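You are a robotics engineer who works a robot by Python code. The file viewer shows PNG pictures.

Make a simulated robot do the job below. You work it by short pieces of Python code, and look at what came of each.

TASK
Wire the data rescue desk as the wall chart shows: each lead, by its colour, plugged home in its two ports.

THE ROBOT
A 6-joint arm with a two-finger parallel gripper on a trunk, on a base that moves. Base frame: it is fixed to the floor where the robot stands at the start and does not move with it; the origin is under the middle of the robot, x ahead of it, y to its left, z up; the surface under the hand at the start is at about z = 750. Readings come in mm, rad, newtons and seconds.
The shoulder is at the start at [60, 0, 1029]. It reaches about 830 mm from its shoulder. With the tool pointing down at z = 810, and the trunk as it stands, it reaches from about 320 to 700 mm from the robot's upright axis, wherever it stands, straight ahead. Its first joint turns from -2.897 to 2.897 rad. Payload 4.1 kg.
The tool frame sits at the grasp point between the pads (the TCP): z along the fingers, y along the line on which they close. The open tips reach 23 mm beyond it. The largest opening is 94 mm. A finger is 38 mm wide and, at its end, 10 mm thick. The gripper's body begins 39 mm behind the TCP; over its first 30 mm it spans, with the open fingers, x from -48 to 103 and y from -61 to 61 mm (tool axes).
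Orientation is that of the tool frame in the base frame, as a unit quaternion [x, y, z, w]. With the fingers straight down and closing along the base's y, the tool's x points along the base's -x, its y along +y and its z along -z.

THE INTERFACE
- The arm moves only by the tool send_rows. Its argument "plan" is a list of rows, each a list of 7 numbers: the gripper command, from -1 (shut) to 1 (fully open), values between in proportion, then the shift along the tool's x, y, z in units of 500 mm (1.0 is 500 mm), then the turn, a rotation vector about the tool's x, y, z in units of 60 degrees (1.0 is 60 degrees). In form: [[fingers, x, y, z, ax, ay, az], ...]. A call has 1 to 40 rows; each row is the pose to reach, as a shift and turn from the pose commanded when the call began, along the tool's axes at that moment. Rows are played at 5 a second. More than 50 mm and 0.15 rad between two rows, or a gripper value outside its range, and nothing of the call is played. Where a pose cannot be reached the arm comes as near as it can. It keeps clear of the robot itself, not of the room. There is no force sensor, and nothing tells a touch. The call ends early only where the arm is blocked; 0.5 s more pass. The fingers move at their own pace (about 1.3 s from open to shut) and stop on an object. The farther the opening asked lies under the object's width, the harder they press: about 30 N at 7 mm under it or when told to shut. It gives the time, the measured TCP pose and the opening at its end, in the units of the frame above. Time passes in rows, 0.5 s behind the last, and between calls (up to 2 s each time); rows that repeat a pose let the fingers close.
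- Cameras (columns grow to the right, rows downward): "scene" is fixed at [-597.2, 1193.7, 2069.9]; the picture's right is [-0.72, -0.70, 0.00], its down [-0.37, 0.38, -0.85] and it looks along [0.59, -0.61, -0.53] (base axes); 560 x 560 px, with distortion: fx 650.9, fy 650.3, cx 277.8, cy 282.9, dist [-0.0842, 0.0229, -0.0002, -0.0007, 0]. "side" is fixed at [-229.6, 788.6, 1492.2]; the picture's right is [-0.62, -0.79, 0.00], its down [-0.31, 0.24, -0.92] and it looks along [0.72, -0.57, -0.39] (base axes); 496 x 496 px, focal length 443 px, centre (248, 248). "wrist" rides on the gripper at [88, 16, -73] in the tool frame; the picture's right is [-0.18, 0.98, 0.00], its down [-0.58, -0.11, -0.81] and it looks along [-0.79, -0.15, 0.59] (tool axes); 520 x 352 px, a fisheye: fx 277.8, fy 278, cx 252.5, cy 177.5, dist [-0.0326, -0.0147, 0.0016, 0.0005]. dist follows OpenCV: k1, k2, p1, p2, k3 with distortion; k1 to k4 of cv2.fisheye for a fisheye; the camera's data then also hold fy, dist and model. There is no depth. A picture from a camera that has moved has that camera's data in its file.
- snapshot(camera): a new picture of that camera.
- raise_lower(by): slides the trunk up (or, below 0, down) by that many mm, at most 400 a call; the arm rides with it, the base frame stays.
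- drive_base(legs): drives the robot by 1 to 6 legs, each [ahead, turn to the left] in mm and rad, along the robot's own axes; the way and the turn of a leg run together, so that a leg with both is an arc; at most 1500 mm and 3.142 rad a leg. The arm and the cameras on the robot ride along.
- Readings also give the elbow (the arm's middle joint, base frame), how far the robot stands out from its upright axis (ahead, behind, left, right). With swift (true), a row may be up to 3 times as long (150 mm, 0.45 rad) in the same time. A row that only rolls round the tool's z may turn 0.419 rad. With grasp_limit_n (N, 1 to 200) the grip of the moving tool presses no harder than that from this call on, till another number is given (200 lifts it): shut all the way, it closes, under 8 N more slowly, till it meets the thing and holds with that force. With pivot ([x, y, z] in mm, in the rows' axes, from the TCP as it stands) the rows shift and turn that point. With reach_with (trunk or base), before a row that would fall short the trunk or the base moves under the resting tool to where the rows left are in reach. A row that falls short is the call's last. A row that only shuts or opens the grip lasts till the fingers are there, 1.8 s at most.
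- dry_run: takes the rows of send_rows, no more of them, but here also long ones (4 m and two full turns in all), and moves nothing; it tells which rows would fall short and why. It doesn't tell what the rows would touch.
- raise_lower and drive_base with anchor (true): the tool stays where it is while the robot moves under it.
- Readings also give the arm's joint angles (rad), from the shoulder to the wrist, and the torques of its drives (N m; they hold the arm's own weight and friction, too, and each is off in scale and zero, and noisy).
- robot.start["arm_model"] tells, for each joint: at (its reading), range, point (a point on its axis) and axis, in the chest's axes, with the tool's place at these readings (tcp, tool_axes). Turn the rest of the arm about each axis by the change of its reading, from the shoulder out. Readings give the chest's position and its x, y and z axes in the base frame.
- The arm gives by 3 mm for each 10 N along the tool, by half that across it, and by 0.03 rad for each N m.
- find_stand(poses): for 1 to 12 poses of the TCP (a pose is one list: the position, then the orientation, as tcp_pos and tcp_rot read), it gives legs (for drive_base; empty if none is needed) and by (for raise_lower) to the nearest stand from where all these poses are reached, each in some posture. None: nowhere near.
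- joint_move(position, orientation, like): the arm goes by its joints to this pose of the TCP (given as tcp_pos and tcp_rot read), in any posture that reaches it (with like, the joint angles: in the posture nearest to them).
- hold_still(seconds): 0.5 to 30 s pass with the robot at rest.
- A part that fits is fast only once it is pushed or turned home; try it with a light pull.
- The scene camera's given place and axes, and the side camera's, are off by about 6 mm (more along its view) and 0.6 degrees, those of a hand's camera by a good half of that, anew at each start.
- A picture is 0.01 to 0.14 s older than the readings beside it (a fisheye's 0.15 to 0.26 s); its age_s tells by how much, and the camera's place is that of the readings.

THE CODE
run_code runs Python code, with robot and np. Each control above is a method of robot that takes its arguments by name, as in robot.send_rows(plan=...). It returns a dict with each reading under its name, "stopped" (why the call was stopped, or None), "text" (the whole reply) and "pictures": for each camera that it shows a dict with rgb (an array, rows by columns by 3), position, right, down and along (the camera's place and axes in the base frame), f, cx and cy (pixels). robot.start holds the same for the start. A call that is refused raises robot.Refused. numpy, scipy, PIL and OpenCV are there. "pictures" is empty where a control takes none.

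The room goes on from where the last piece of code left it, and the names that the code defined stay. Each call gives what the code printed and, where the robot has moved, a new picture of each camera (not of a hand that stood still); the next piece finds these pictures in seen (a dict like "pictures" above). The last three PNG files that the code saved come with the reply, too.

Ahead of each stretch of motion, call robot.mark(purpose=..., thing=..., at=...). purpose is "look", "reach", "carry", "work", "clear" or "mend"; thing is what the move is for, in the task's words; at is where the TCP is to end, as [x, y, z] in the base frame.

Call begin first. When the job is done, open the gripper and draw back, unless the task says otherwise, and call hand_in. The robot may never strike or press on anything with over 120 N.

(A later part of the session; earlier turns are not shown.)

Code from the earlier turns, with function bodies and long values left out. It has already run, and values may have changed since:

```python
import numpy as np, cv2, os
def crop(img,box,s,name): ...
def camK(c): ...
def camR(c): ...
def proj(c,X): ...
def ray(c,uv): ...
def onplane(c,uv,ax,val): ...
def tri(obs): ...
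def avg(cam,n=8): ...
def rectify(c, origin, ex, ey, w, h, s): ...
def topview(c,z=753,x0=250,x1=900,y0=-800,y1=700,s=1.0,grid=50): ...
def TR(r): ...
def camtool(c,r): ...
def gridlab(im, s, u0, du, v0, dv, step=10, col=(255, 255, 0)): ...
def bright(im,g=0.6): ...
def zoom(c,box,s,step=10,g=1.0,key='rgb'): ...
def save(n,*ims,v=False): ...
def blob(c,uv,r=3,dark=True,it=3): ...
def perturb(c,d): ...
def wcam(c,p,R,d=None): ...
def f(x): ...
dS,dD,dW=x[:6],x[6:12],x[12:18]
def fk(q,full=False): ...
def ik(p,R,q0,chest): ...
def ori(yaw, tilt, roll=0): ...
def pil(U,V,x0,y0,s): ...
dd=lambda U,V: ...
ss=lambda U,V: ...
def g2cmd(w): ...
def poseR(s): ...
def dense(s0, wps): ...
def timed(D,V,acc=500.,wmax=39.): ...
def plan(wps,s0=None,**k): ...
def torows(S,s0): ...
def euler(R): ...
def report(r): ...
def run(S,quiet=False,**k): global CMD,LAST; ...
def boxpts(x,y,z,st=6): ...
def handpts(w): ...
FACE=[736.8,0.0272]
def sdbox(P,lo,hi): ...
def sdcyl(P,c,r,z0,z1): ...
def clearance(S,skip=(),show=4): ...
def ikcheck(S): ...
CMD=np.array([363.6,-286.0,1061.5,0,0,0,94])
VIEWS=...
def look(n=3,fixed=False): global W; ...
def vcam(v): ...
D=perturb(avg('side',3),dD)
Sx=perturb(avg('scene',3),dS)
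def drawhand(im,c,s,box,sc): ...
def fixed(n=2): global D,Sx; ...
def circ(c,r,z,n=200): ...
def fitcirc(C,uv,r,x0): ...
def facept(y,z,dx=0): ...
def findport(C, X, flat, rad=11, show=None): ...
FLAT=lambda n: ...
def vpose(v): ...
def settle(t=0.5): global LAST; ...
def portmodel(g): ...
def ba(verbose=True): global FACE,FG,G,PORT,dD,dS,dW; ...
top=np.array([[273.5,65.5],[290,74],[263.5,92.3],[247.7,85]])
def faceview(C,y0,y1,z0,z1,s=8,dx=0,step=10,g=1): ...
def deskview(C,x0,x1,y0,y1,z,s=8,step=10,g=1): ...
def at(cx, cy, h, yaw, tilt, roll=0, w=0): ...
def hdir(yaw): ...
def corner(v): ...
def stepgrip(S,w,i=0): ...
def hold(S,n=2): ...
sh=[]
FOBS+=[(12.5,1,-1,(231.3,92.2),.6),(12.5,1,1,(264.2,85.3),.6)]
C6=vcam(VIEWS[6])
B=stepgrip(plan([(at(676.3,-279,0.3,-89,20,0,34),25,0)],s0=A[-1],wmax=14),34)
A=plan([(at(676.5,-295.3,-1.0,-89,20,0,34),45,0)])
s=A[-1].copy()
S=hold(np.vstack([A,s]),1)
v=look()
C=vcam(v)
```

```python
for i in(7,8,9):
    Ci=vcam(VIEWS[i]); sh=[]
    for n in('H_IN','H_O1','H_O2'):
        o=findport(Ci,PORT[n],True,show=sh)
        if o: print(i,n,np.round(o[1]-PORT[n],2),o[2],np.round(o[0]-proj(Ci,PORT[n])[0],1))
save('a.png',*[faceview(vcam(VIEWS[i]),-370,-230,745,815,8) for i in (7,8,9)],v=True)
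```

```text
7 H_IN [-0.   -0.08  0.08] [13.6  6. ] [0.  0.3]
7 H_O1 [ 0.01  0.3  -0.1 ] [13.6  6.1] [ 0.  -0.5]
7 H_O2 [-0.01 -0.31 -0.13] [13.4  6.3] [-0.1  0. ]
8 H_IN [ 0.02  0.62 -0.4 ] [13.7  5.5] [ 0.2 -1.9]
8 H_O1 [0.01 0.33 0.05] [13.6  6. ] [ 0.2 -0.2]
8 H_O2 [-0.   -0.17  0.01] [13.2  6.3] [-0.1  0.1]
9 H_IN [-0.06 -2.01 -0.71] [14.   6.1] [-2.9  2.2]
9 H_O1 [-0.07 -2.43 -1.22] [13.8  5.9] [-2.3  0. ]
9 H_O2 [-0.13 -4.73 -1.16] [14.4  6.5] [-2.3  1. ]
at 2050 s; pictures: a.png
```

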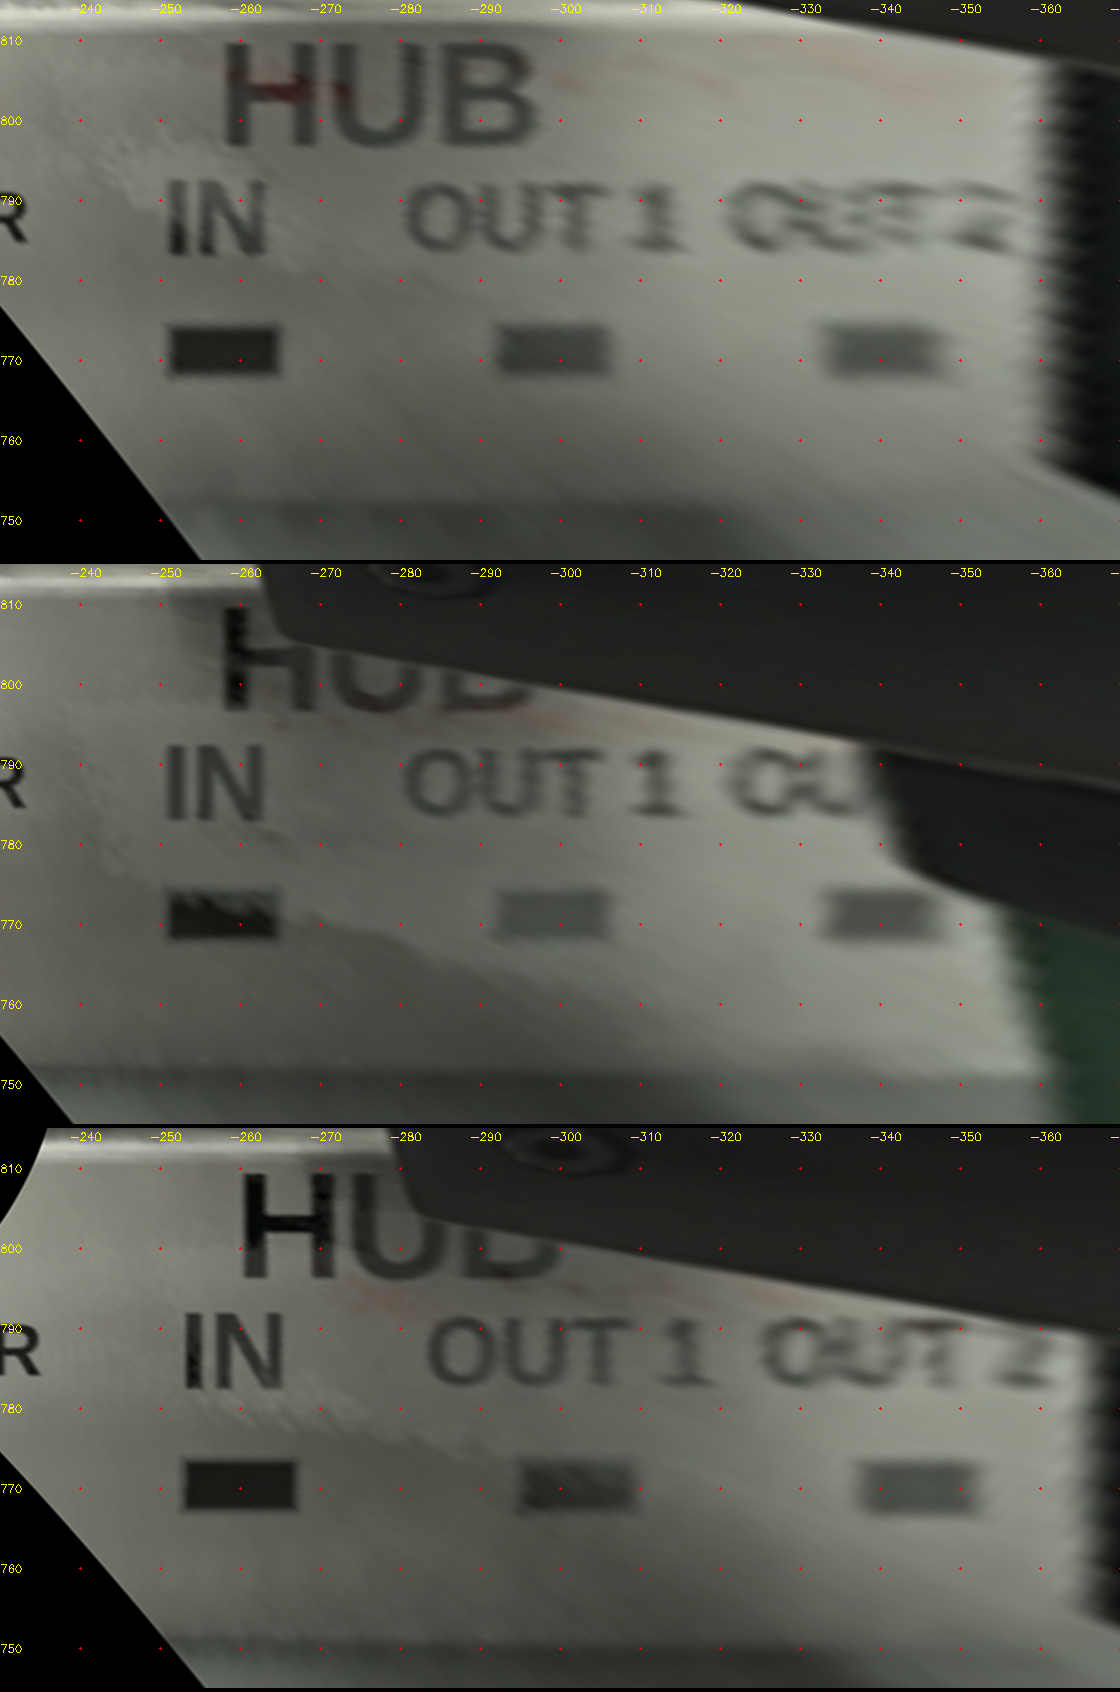

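```python
robot.mark(purpose='carry',thing='white lead: lift it from in front of the ports',at=[695,-100,1255])
S=hold(plan([(np.array([672,-298,815,-89,20,0,0]),90,15),(np.array([672,-270,880,-90,20,5,0]),160,0)]),1); clearance(S); run(S); v=look(); fixed()
save('a.png',zoom(VIEWS[9]['c'],(215,60,300,170),8,10,.8),zoom(W,(215,60,300,170),8,10,.8))
save('b.png',zoom(D,(270,190,390,320),6,0,.7),zoom(Sx,(260,220,370,340),6,0,.7))
```

```text
clear: [(('rail', 'shelf'), 5.6, 0), (('finger', 'table'), 7.3, 0), (('rail', 'dock'), 7.6, 0), (('wrist', 'dock'), 12.9, 0)] rows 7
t 2051.6 stopped None | tcp [ 671.8 -270.8  881.8] [-90.04  20.14   4.86] open 14.6 | read-cmd [-0.2 -0.8  1.8] [-0.04  0.14 -0.14] | q [ 0.374  0.899  1.232 -0.4    0.84   1.456] tq [  0.3  -18.    -7.62  -0.46  -0.06  -0.02]
view 10 cam-cmd [0.3 0.7 0.8] [-0.13 -0.   -0.03] fk-cmd [-0.   0.3  1. ] [-0.01  0.09 -0.04] chest [65.2, 0.0, 1026.9] [1. 0. 0.]
at 2052 s; pictures: scene, wrist, side, a.png, b.png
```

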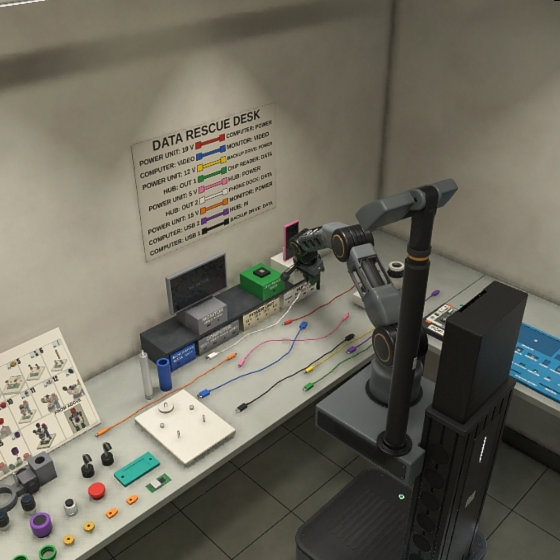

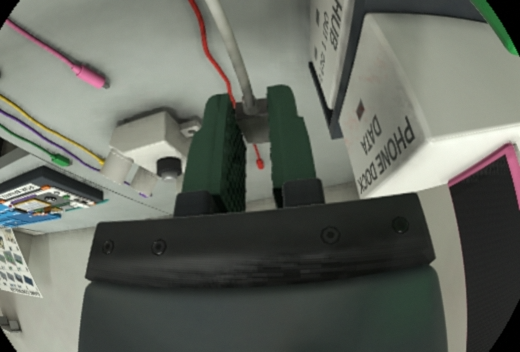

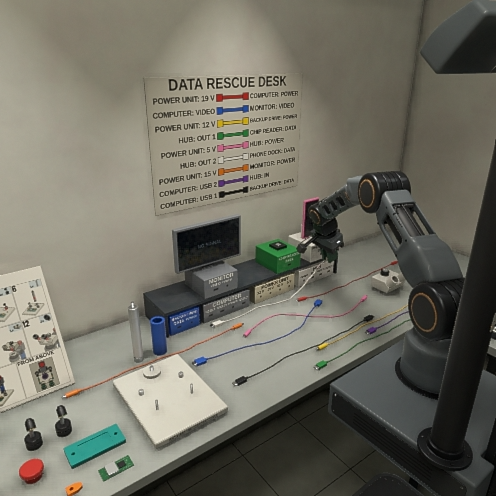

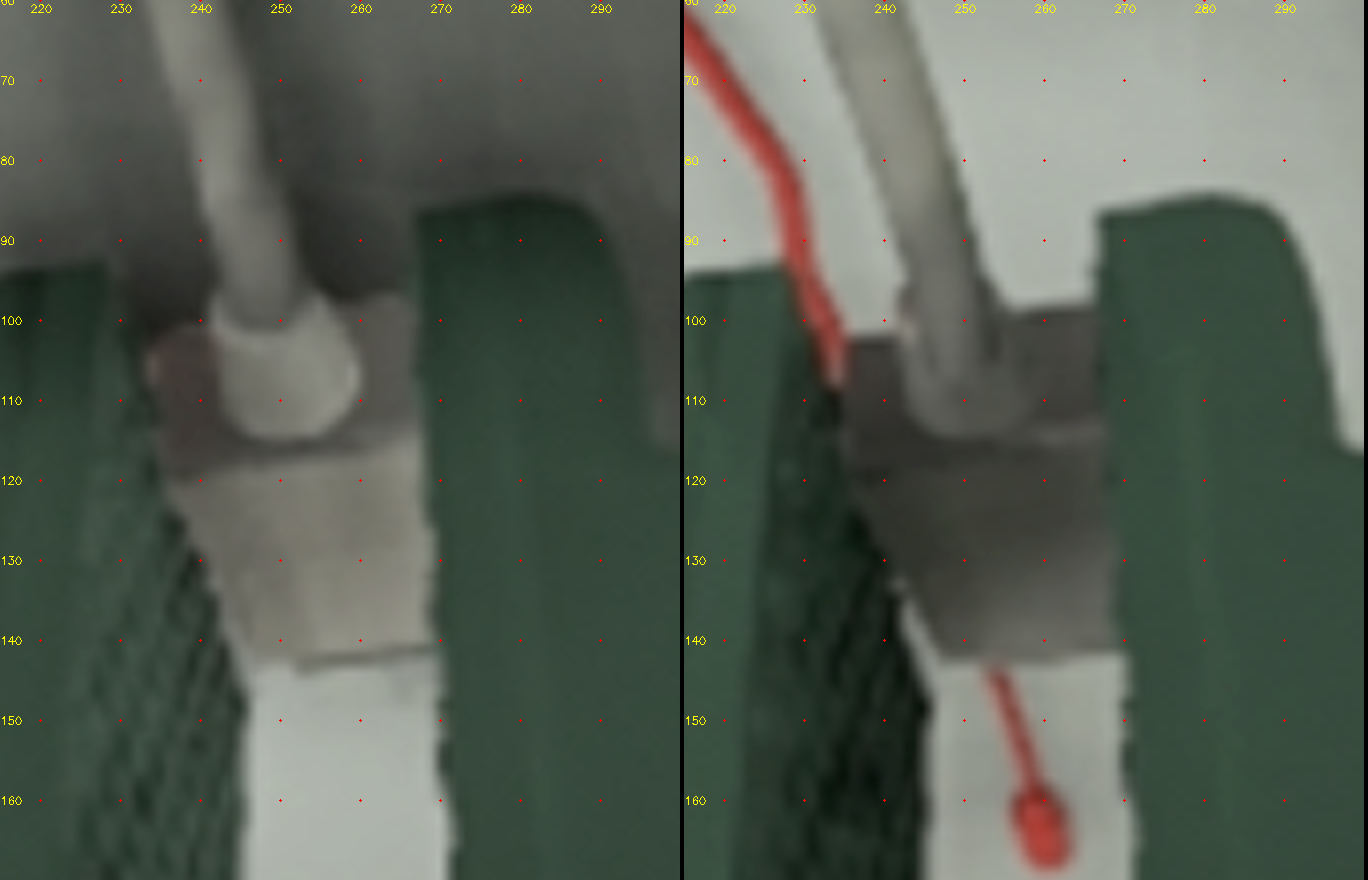

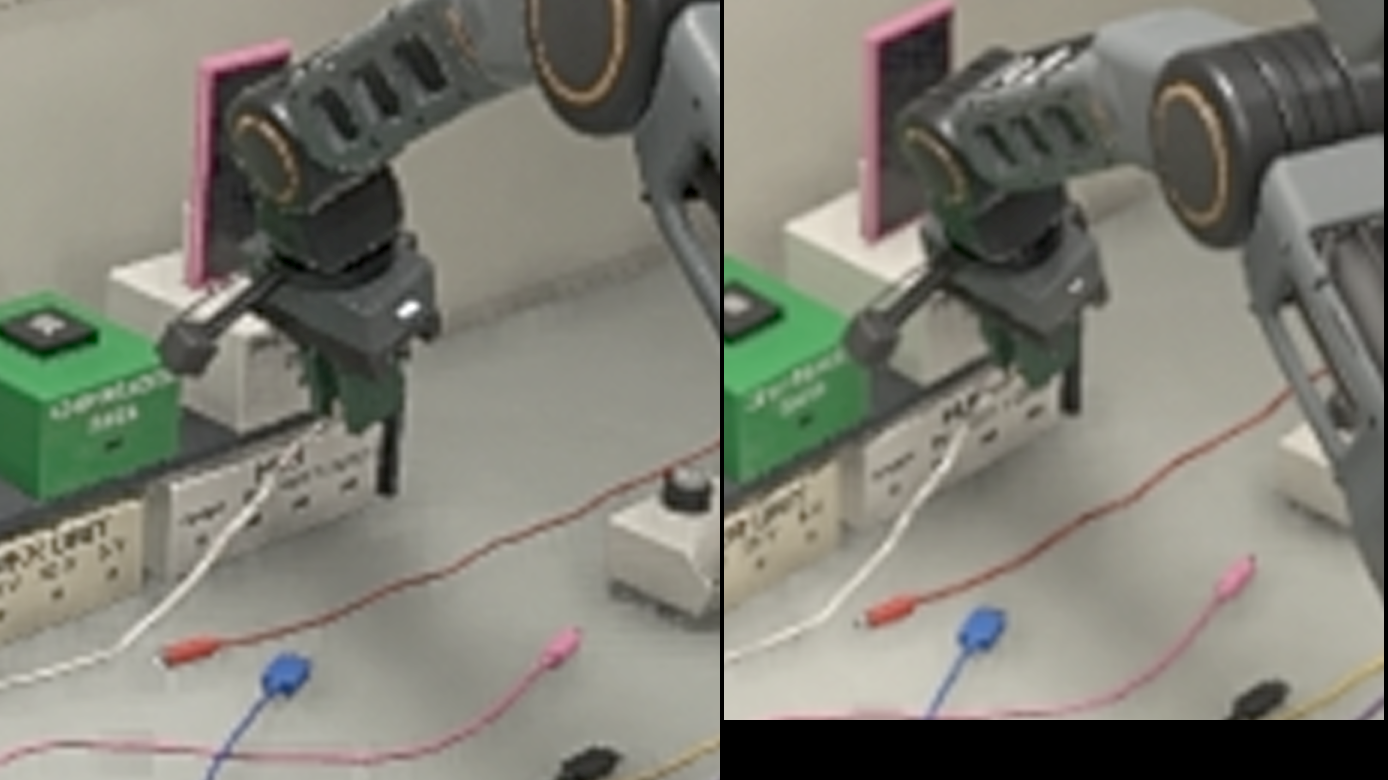

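```python
def st_(x,y,z,yaw,tilt,roll=0,w=0): return np.array([x,y,z,yaw,tilt,roll,w],float)
S=plan([(st_(680,-170,1080,-90,20,20),220,80),(st_(680,-130,1275,-90,20,33),200,45),(st_(490,-150,1275,-90,20,0),140,0)],acc=350)
S=hold(S,3); clearance(S); ikcheck(S); print(robot.dry_run(plan=torows(S,CMD))['text'])
robot.mark(purpose='carry',thing='white lead: lift clear and lay its free end in the empty strip',at=[490,-150,1275])
run(S); v=look(); fixed()
save('b.png',zoom(D,(260,60,460,350),3.5,20,.7),zoom(Sx,(260,130,440,380),4,20,.7))
```

```text
clear: [(('rail', 'dock'), 31.3, 0), (('cam', 'chip'), 34.8, 0), (('rail', 'chip'), 39.9, 0), (('finger', 'dock'), 41.4, 1)] rows 22
ik err 0.0 qmin [ 0.16  0.05  1.03 -0.39  0.84  1.28] qmax [ 0.37  0.88  1.37 -0.28  1.68  1.56] maxstep [0.03 0.09 0.1  0.02 0.1  0.04]
every row is in reach
t 2056.1 stopped None | tcp [ 489.7 -151.  1277.6] [-89.85  20.28  -0.11] open 14.5 | read-cmd [-0.3 -1.   2.6] [ 0.15  0.28 -0.11] | q [ 0.239  0.054  1.307 -0.346  1.686  1.274] tq [ 0.04 -8.91 -7.5  -0.5  -0.15  0.03]
view 11 cam-cmd [-0.3 -1.5  1.6] [0.12 0.14 0.02] fk-cmd [-0.  -0.3  3.4] [ 0.07  0.3  -0.02] chest [65.1, 0.0, 1026.9] [1.e+00 0.e+00 1.e-04]
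at 2061 s; pictures: scene, wrist, side, b.png
```

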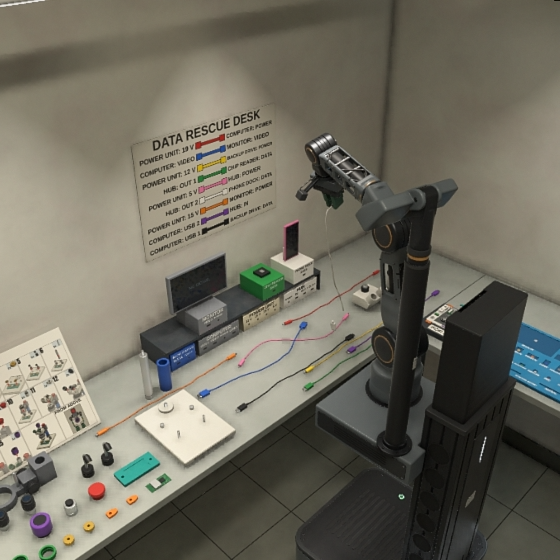

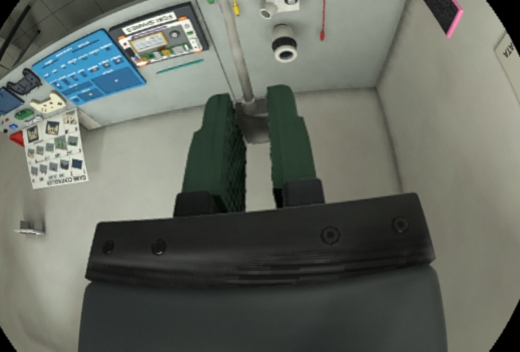

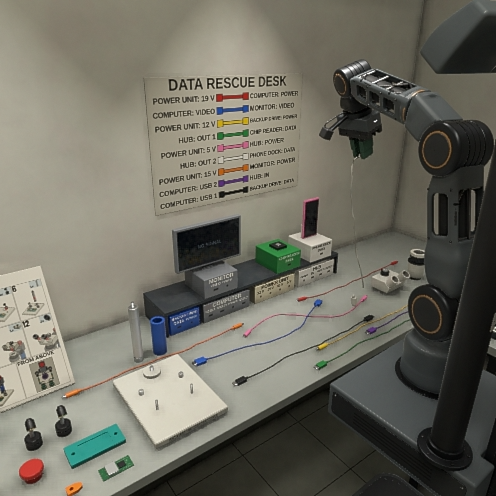

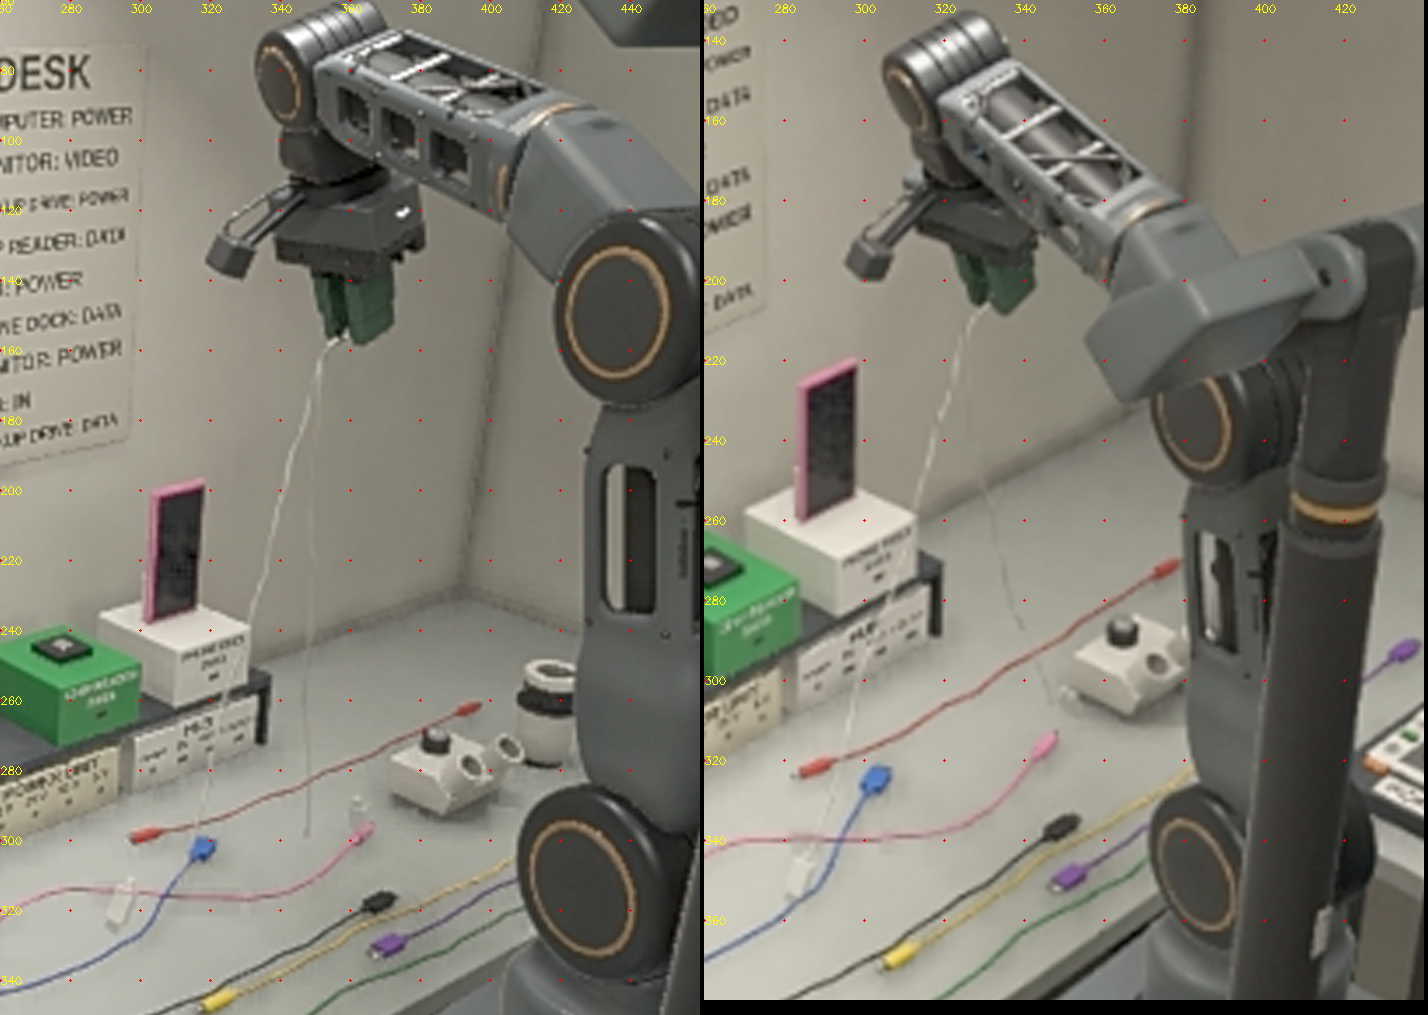

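```python
ims=[]
for i in range(10):
    c=robot.snapshot(camera='side')['pictures']['side']; ims.append(zoom(c,(280,230,420,340),2.5,0,.8))
save('a.png',np.hstack(ims[:5]),np.hstack(ims[5:]),v=True)
print(np.round(proj(D,[[490,-115,770],[490,-115,750]])))
```

```text
[[336. 320.]
 [336. 325.]]
at 2067 s; pictures: a.png
```

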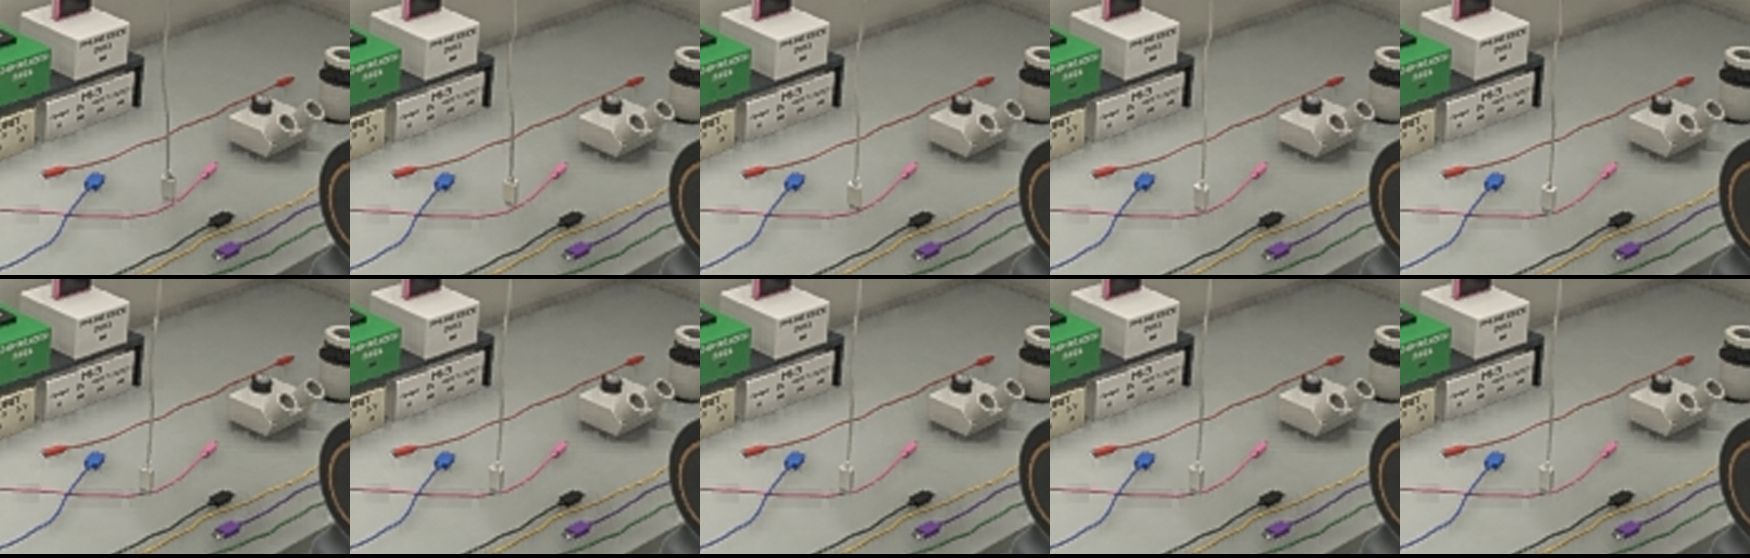

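```python
fixed(1); Sx1=Sx; 
save('a.png',zoom(D,(320,285,360,325),14,5,.8),zoom(Sx,(300,310,340,350),14,5,.8))
save('b.png',topview(Sx,754,330,800,-700,700,1.1))
for z in(780,790,800,810): print(z,np.round(onplane(D,[338.5,315.5],2,z)))
```

```text
780 [[ 491. -126.  780.]]
790 [[ 481. -113.  790.]]
800 [[ 471. -100.  800.]]
810 [[461. -87. 810.]]
at 2067 s; pictures: a.png, b.png
```

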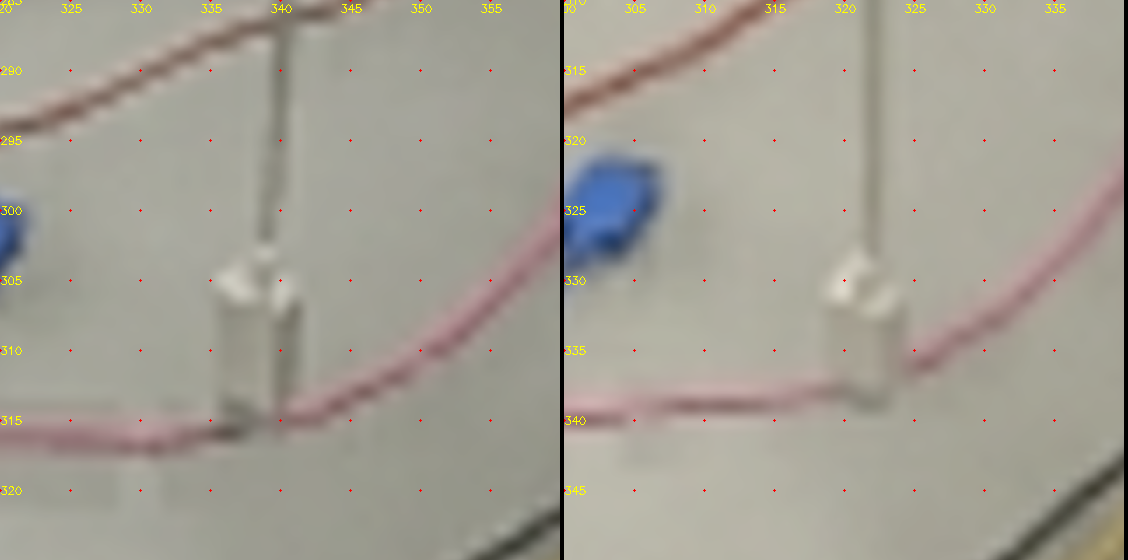

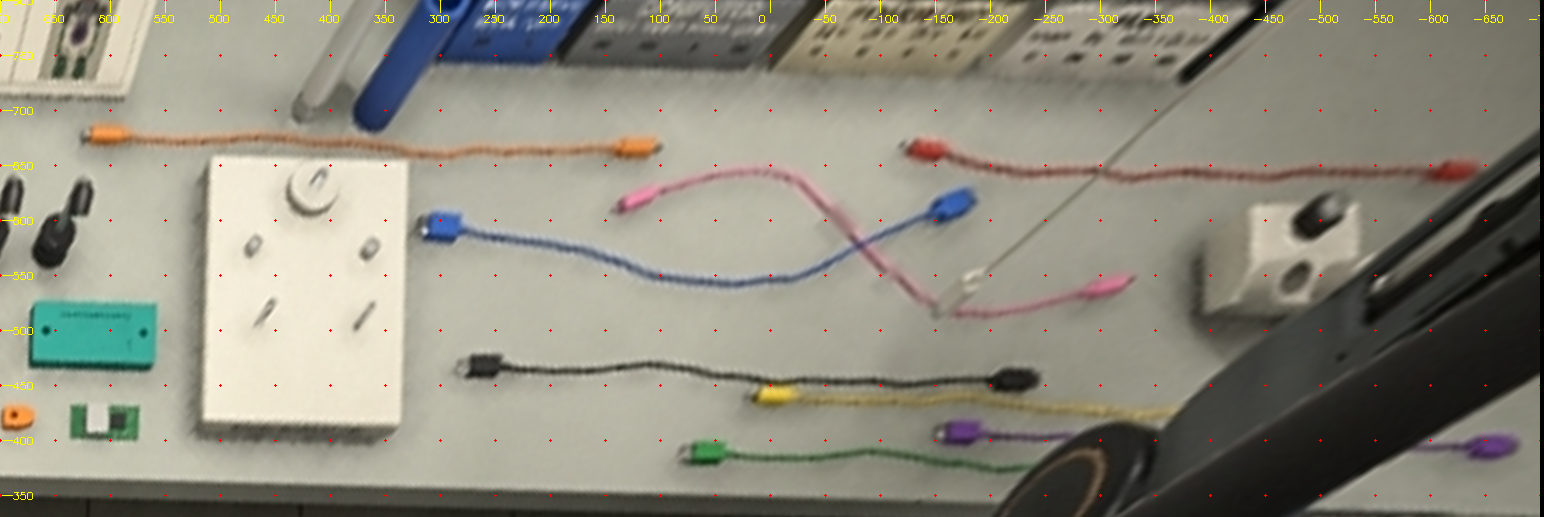

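```python
YAWF=-np.degrees(np.arctan(FACE[1])); print(YAWF,PORT['H_O2'])
A=plan([(st_(488,-88,1247,-90,20),50,0)],acc=400)
B=plan([(st_(488,-140,1228,-90,20),90,20),(st_(486,-225,1136,-90,20),150,30),(st_(482,-368,1000,-88,20),150,25),(st_(535,-392,955,-50,20),110,25),(st_(598,-358,908,-12,20),110,25),(st_(645,-344,860,YAWF,20),90,0)],s0=A[-1],acc=300)
S=hold(np.vstack([A,B]),2); clearance(S); ikcheck(S)
robot.mark(purpose='carry',thing='white lead to HUB OUT 2',at=[700,-340,795])
run(S); v=look(); fixed()
save('a.png',topview(Sx,754,330,800,-600,200,1.8),topview(D,754,330,800,-600,200,1.8),v=True)
```

```text
-1.5768810037492829 [ 727.86488688 -340.18241208  770.9683529 ]
clear: [(('finger', 'bino'), 37.0, 33), (('finger', 'shelf'), 58.6, 36), (('finger', 'dock'), 58.9, 36), (('rail', 'bino'), 59.3, 36)] rows 39
ik err 0.0 qmin [ 0.08 -0.01  1.22 -0.35  0.65 -0.82] qmax [0.74 0.93 1.73 0.3  1.68 1.46] maxstep [0.05 0.06 0.05 0.07 0.08 0.18]
t 2075.2 stopped None | tcp [ 645.3 -343.7  860.9] [-1.62 20.04  0.05] open 14.5 | read-cmd [0.3 0.3 0.9] [-0.04  0.04  0.05] | q [ 0.642  0.934  1.229  0.307  0.714 -0.819] tq [  0.29 -18.92  -7.03   0.07  -0.35   0.02]
view 12 cam-cmd [-0.3 -0.2  1.5] [-0.13 -0.13  0.06] fk-cmd [-0.6 -0.3  1.2] [-0.07 -0.02  0.09] chest [65.1, -0.1, 1026.9] [1. 0. 0.]
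at 2075 s; pictures: scene, wrist, side, a.png
```

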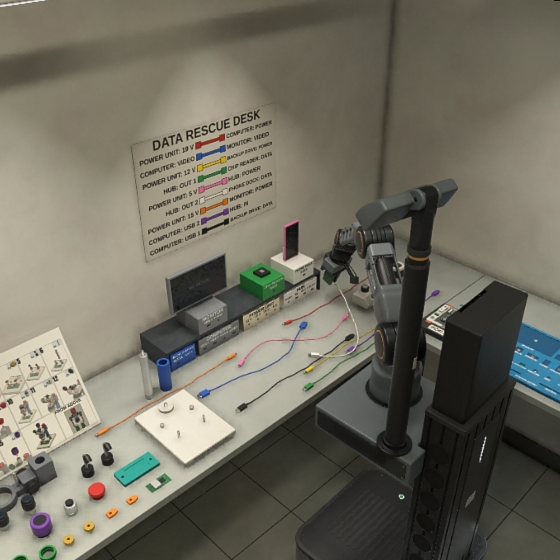

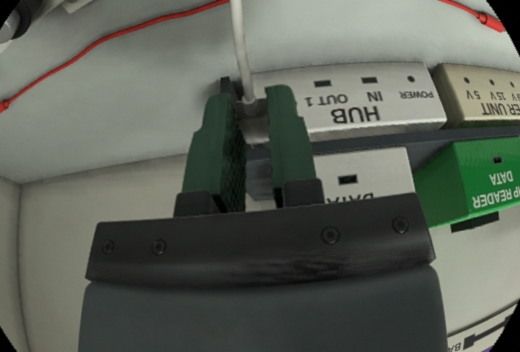

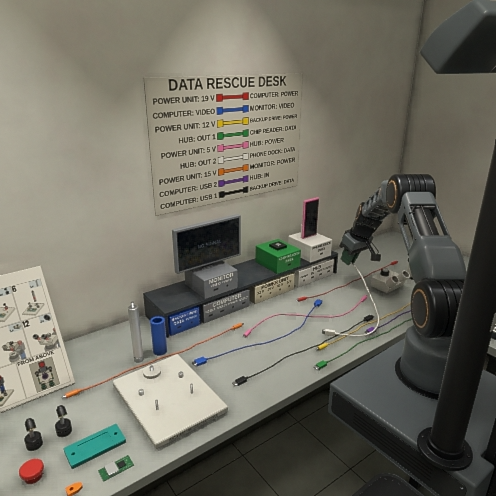

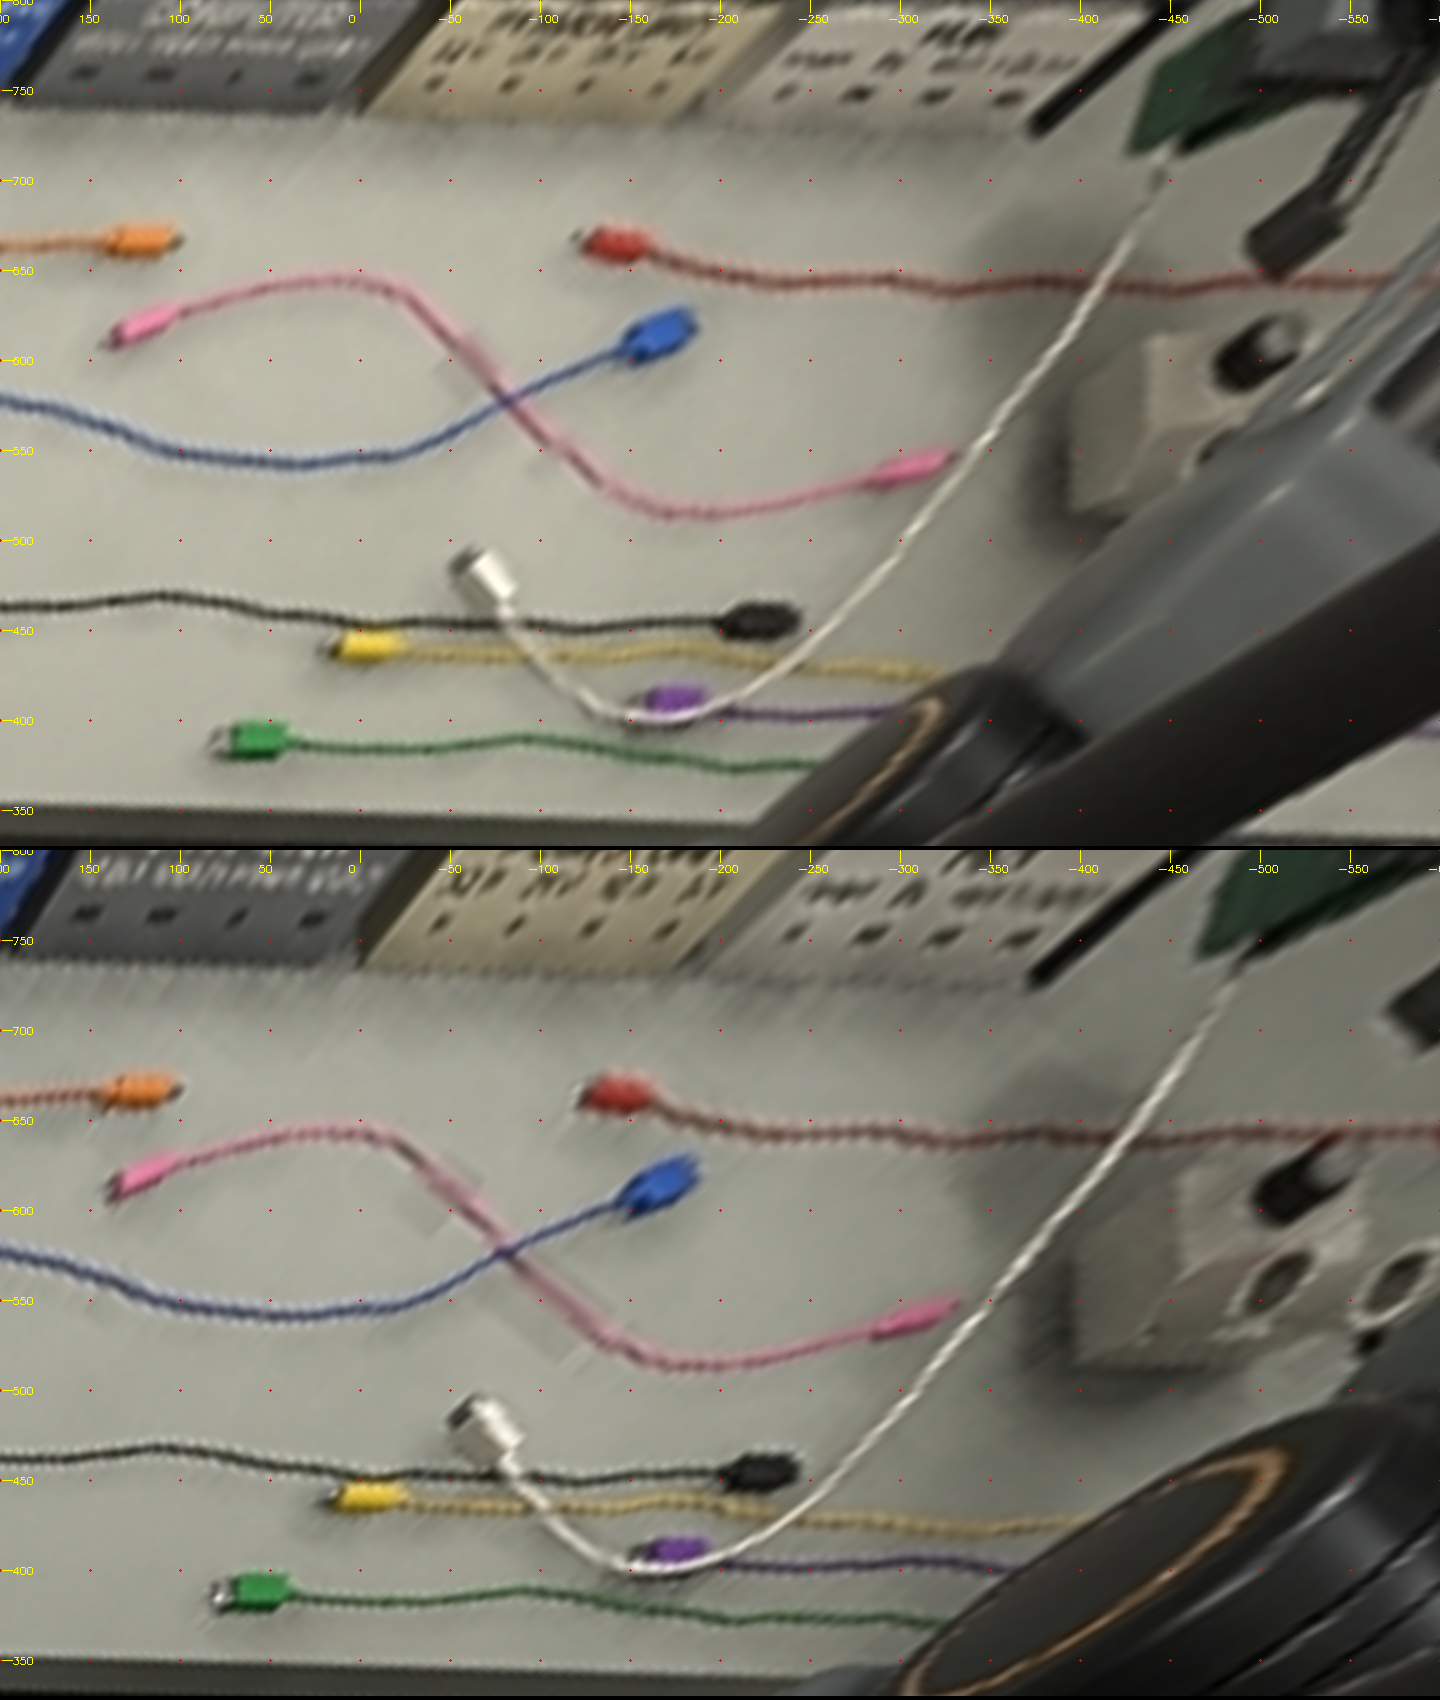

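```python
S8=perturb(avg('scene',6),dS); D8=perturb(avg('side',6),dD)
save('a.png',zoom(S8,(280,325,312,355),24,0),zoom(D8,(290,302,322,332),24,0))
Xc=np.array([577,-80,754.])
for i,v_ in enumerate(VIEWS): print(i,np.round(proj(vcam(v_),Xc)[0]),end='; ')
save('b.png',zoom(D,(300,230,410,350),7,10,.8),zoom(Sx,(290,255,390,375),7,10,.8))
```

```text
0 [383. 118.]; 1 [387.  91.]; 2 [450.  -4.]; 3 [ 502. -145.]; 4 [695.  -3.]; 5 [ 430. -238.]; 6 [ 430. -238.]; 7 [-143.  -50.]; 8 [-149.  -66.]; 9 [-172.  -83.]; 10 [ -10. -118.]; 11 [ 277. -142.]; 12 [551. -22.];
at 2075 s; pictures: a.png, b.png
```

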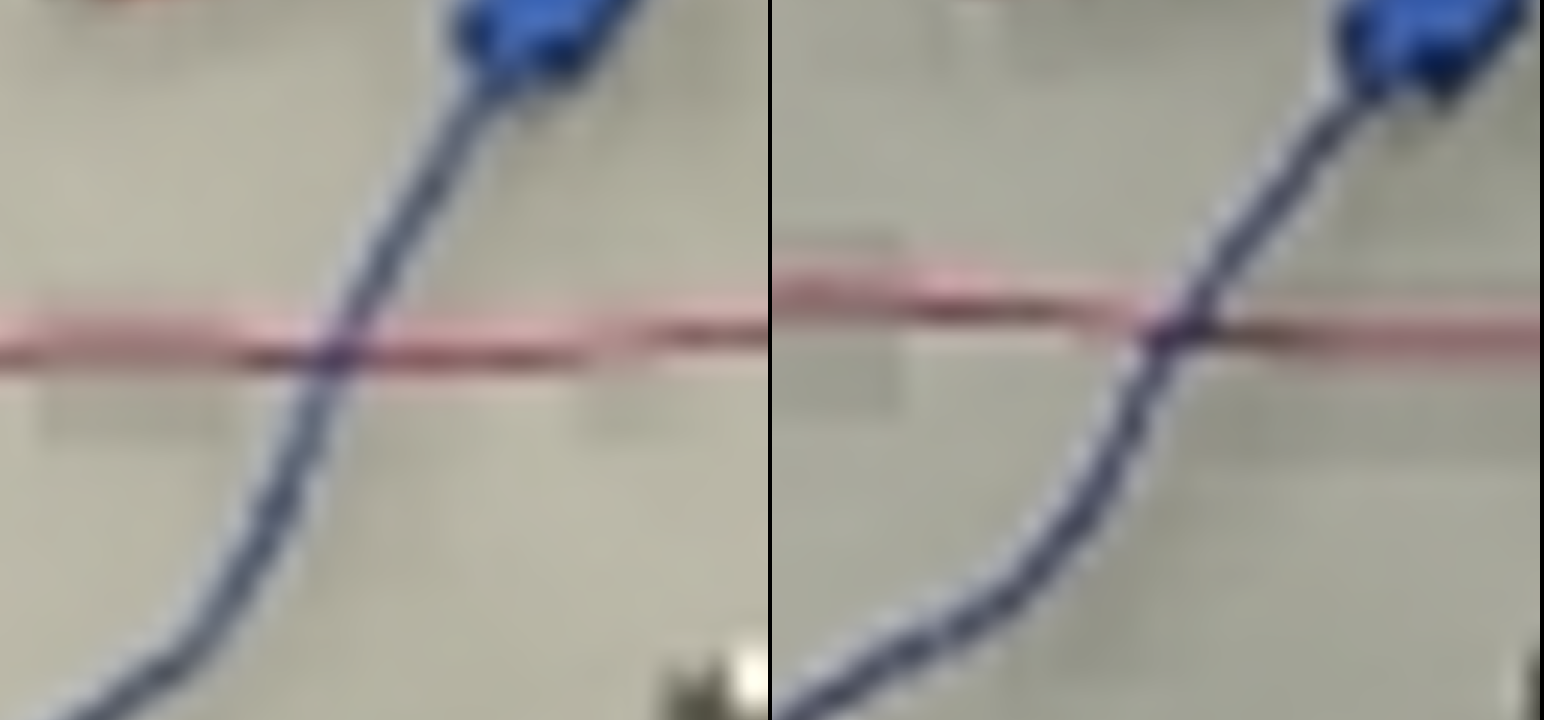

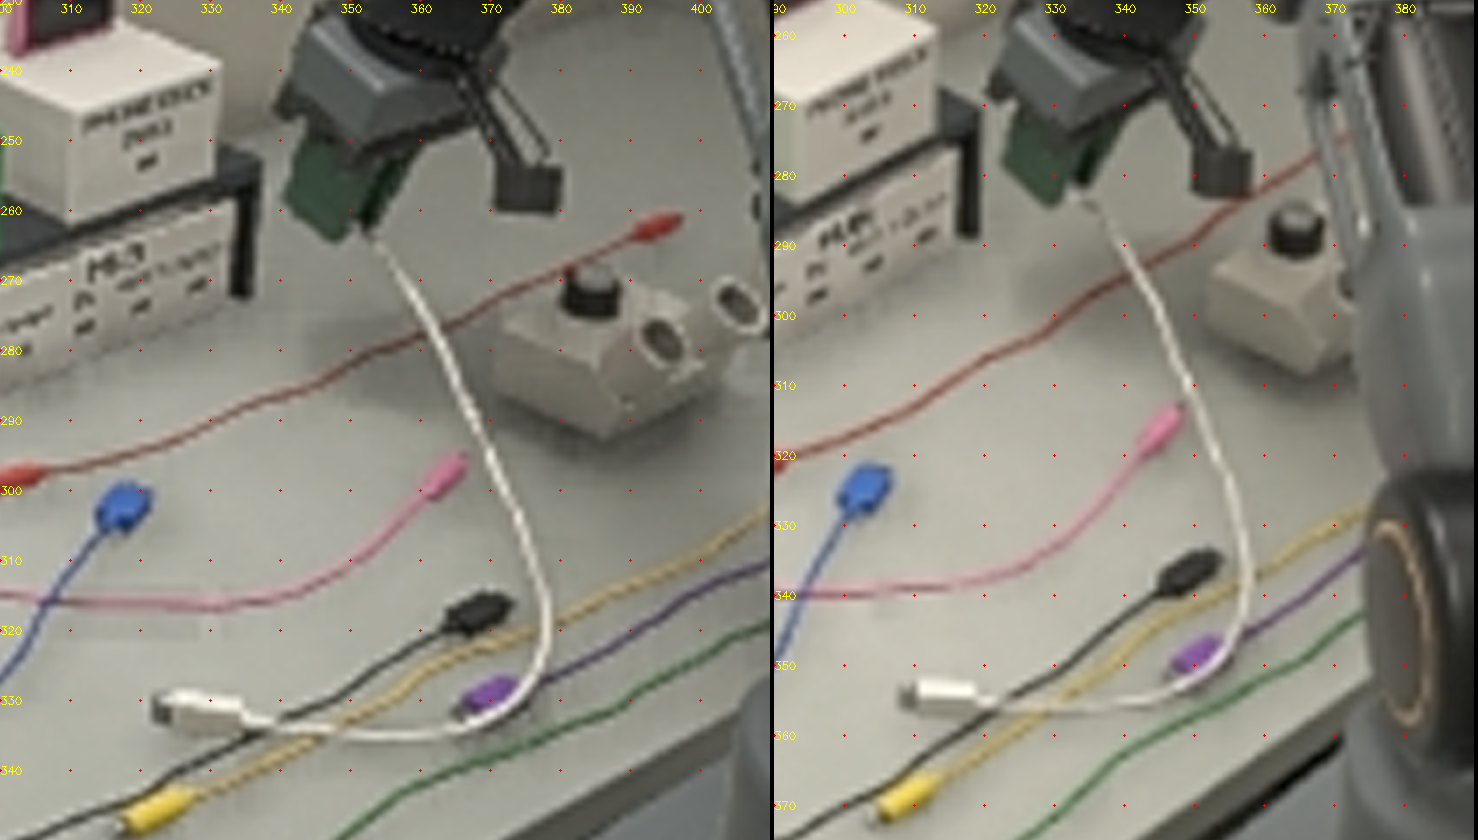

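```python
S=plan([(st_(590,-310,1000,0,20),170,60),(st_(505,-215,1205,25,20),170,30),(st_(489,-168,1260,90,20),60,0)],acc=250)
S=hold(S,2); clearance(S); ikcheck(S); print(robot.dry_run(plan=torows(S,CMD))['text'])
robot.mark(purpose='mend',thing='white lead: lift it off the other leads',at=[489,-168,1260])
run(S); v=look(1)
ims=[]
for i in range(8):
    c=robot.snapshot(camera='side')['pictures']['side']; ims.append(zoom(c,(290,240,420,350),2.8,0,.8))
save('a.png',np.hstack(ims[:4]),np.hstack(ims[4:]),v=True)
fixed(1); b=np.array([325,70,430,190]); z=zoom(D,b,7,0,.6); save('b.png',z,drawhand(z,D,CMD,b,7))
```

```text
clear: [(('finger', 'bino'), 48.5, 0), (('finger', 'dock'), 60.7, 0), (('finger', 'shelf'), 61.5, 0), (('rail', 'bino'), 63.3, 0)] rows 26
ik err 0.0 qmin [ 0.56  0.11  1.13  0.28  0.72 -2.04] qmax [ 0.65  0.92  1.54  0.35  1.95 -0.82] maxstep [0.01 0.09 0.06 0.01 0.09 0.12]
every row is in reach
t 2080.5 stopped None | tcp [ 487.6 -168.3 1261.1] [89.72 20.11 -0.2 ] open 14.9 | read-cmd [-1.4 -0.3  1.1] [-0.28  0.11 -0.2 ] | q [ 0.564  0.225  1.147  0.318  1.943 -2.04 ] tq [  0.15 -11.22  -6.92   0.21   0.21   0.05]
view 13 cam-cmd [-1.8  0.8  0.5] [-0.29 -0.05 -0.09] fk-cmd [-1.2 -0.2  1.1] [-0.25  0.07 -0.03] chest [65.2, -0.1, 1026.9] [1. 0. 0.]
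at 2081 s; pictures: scene, wrist, side, a.png, b.png
```

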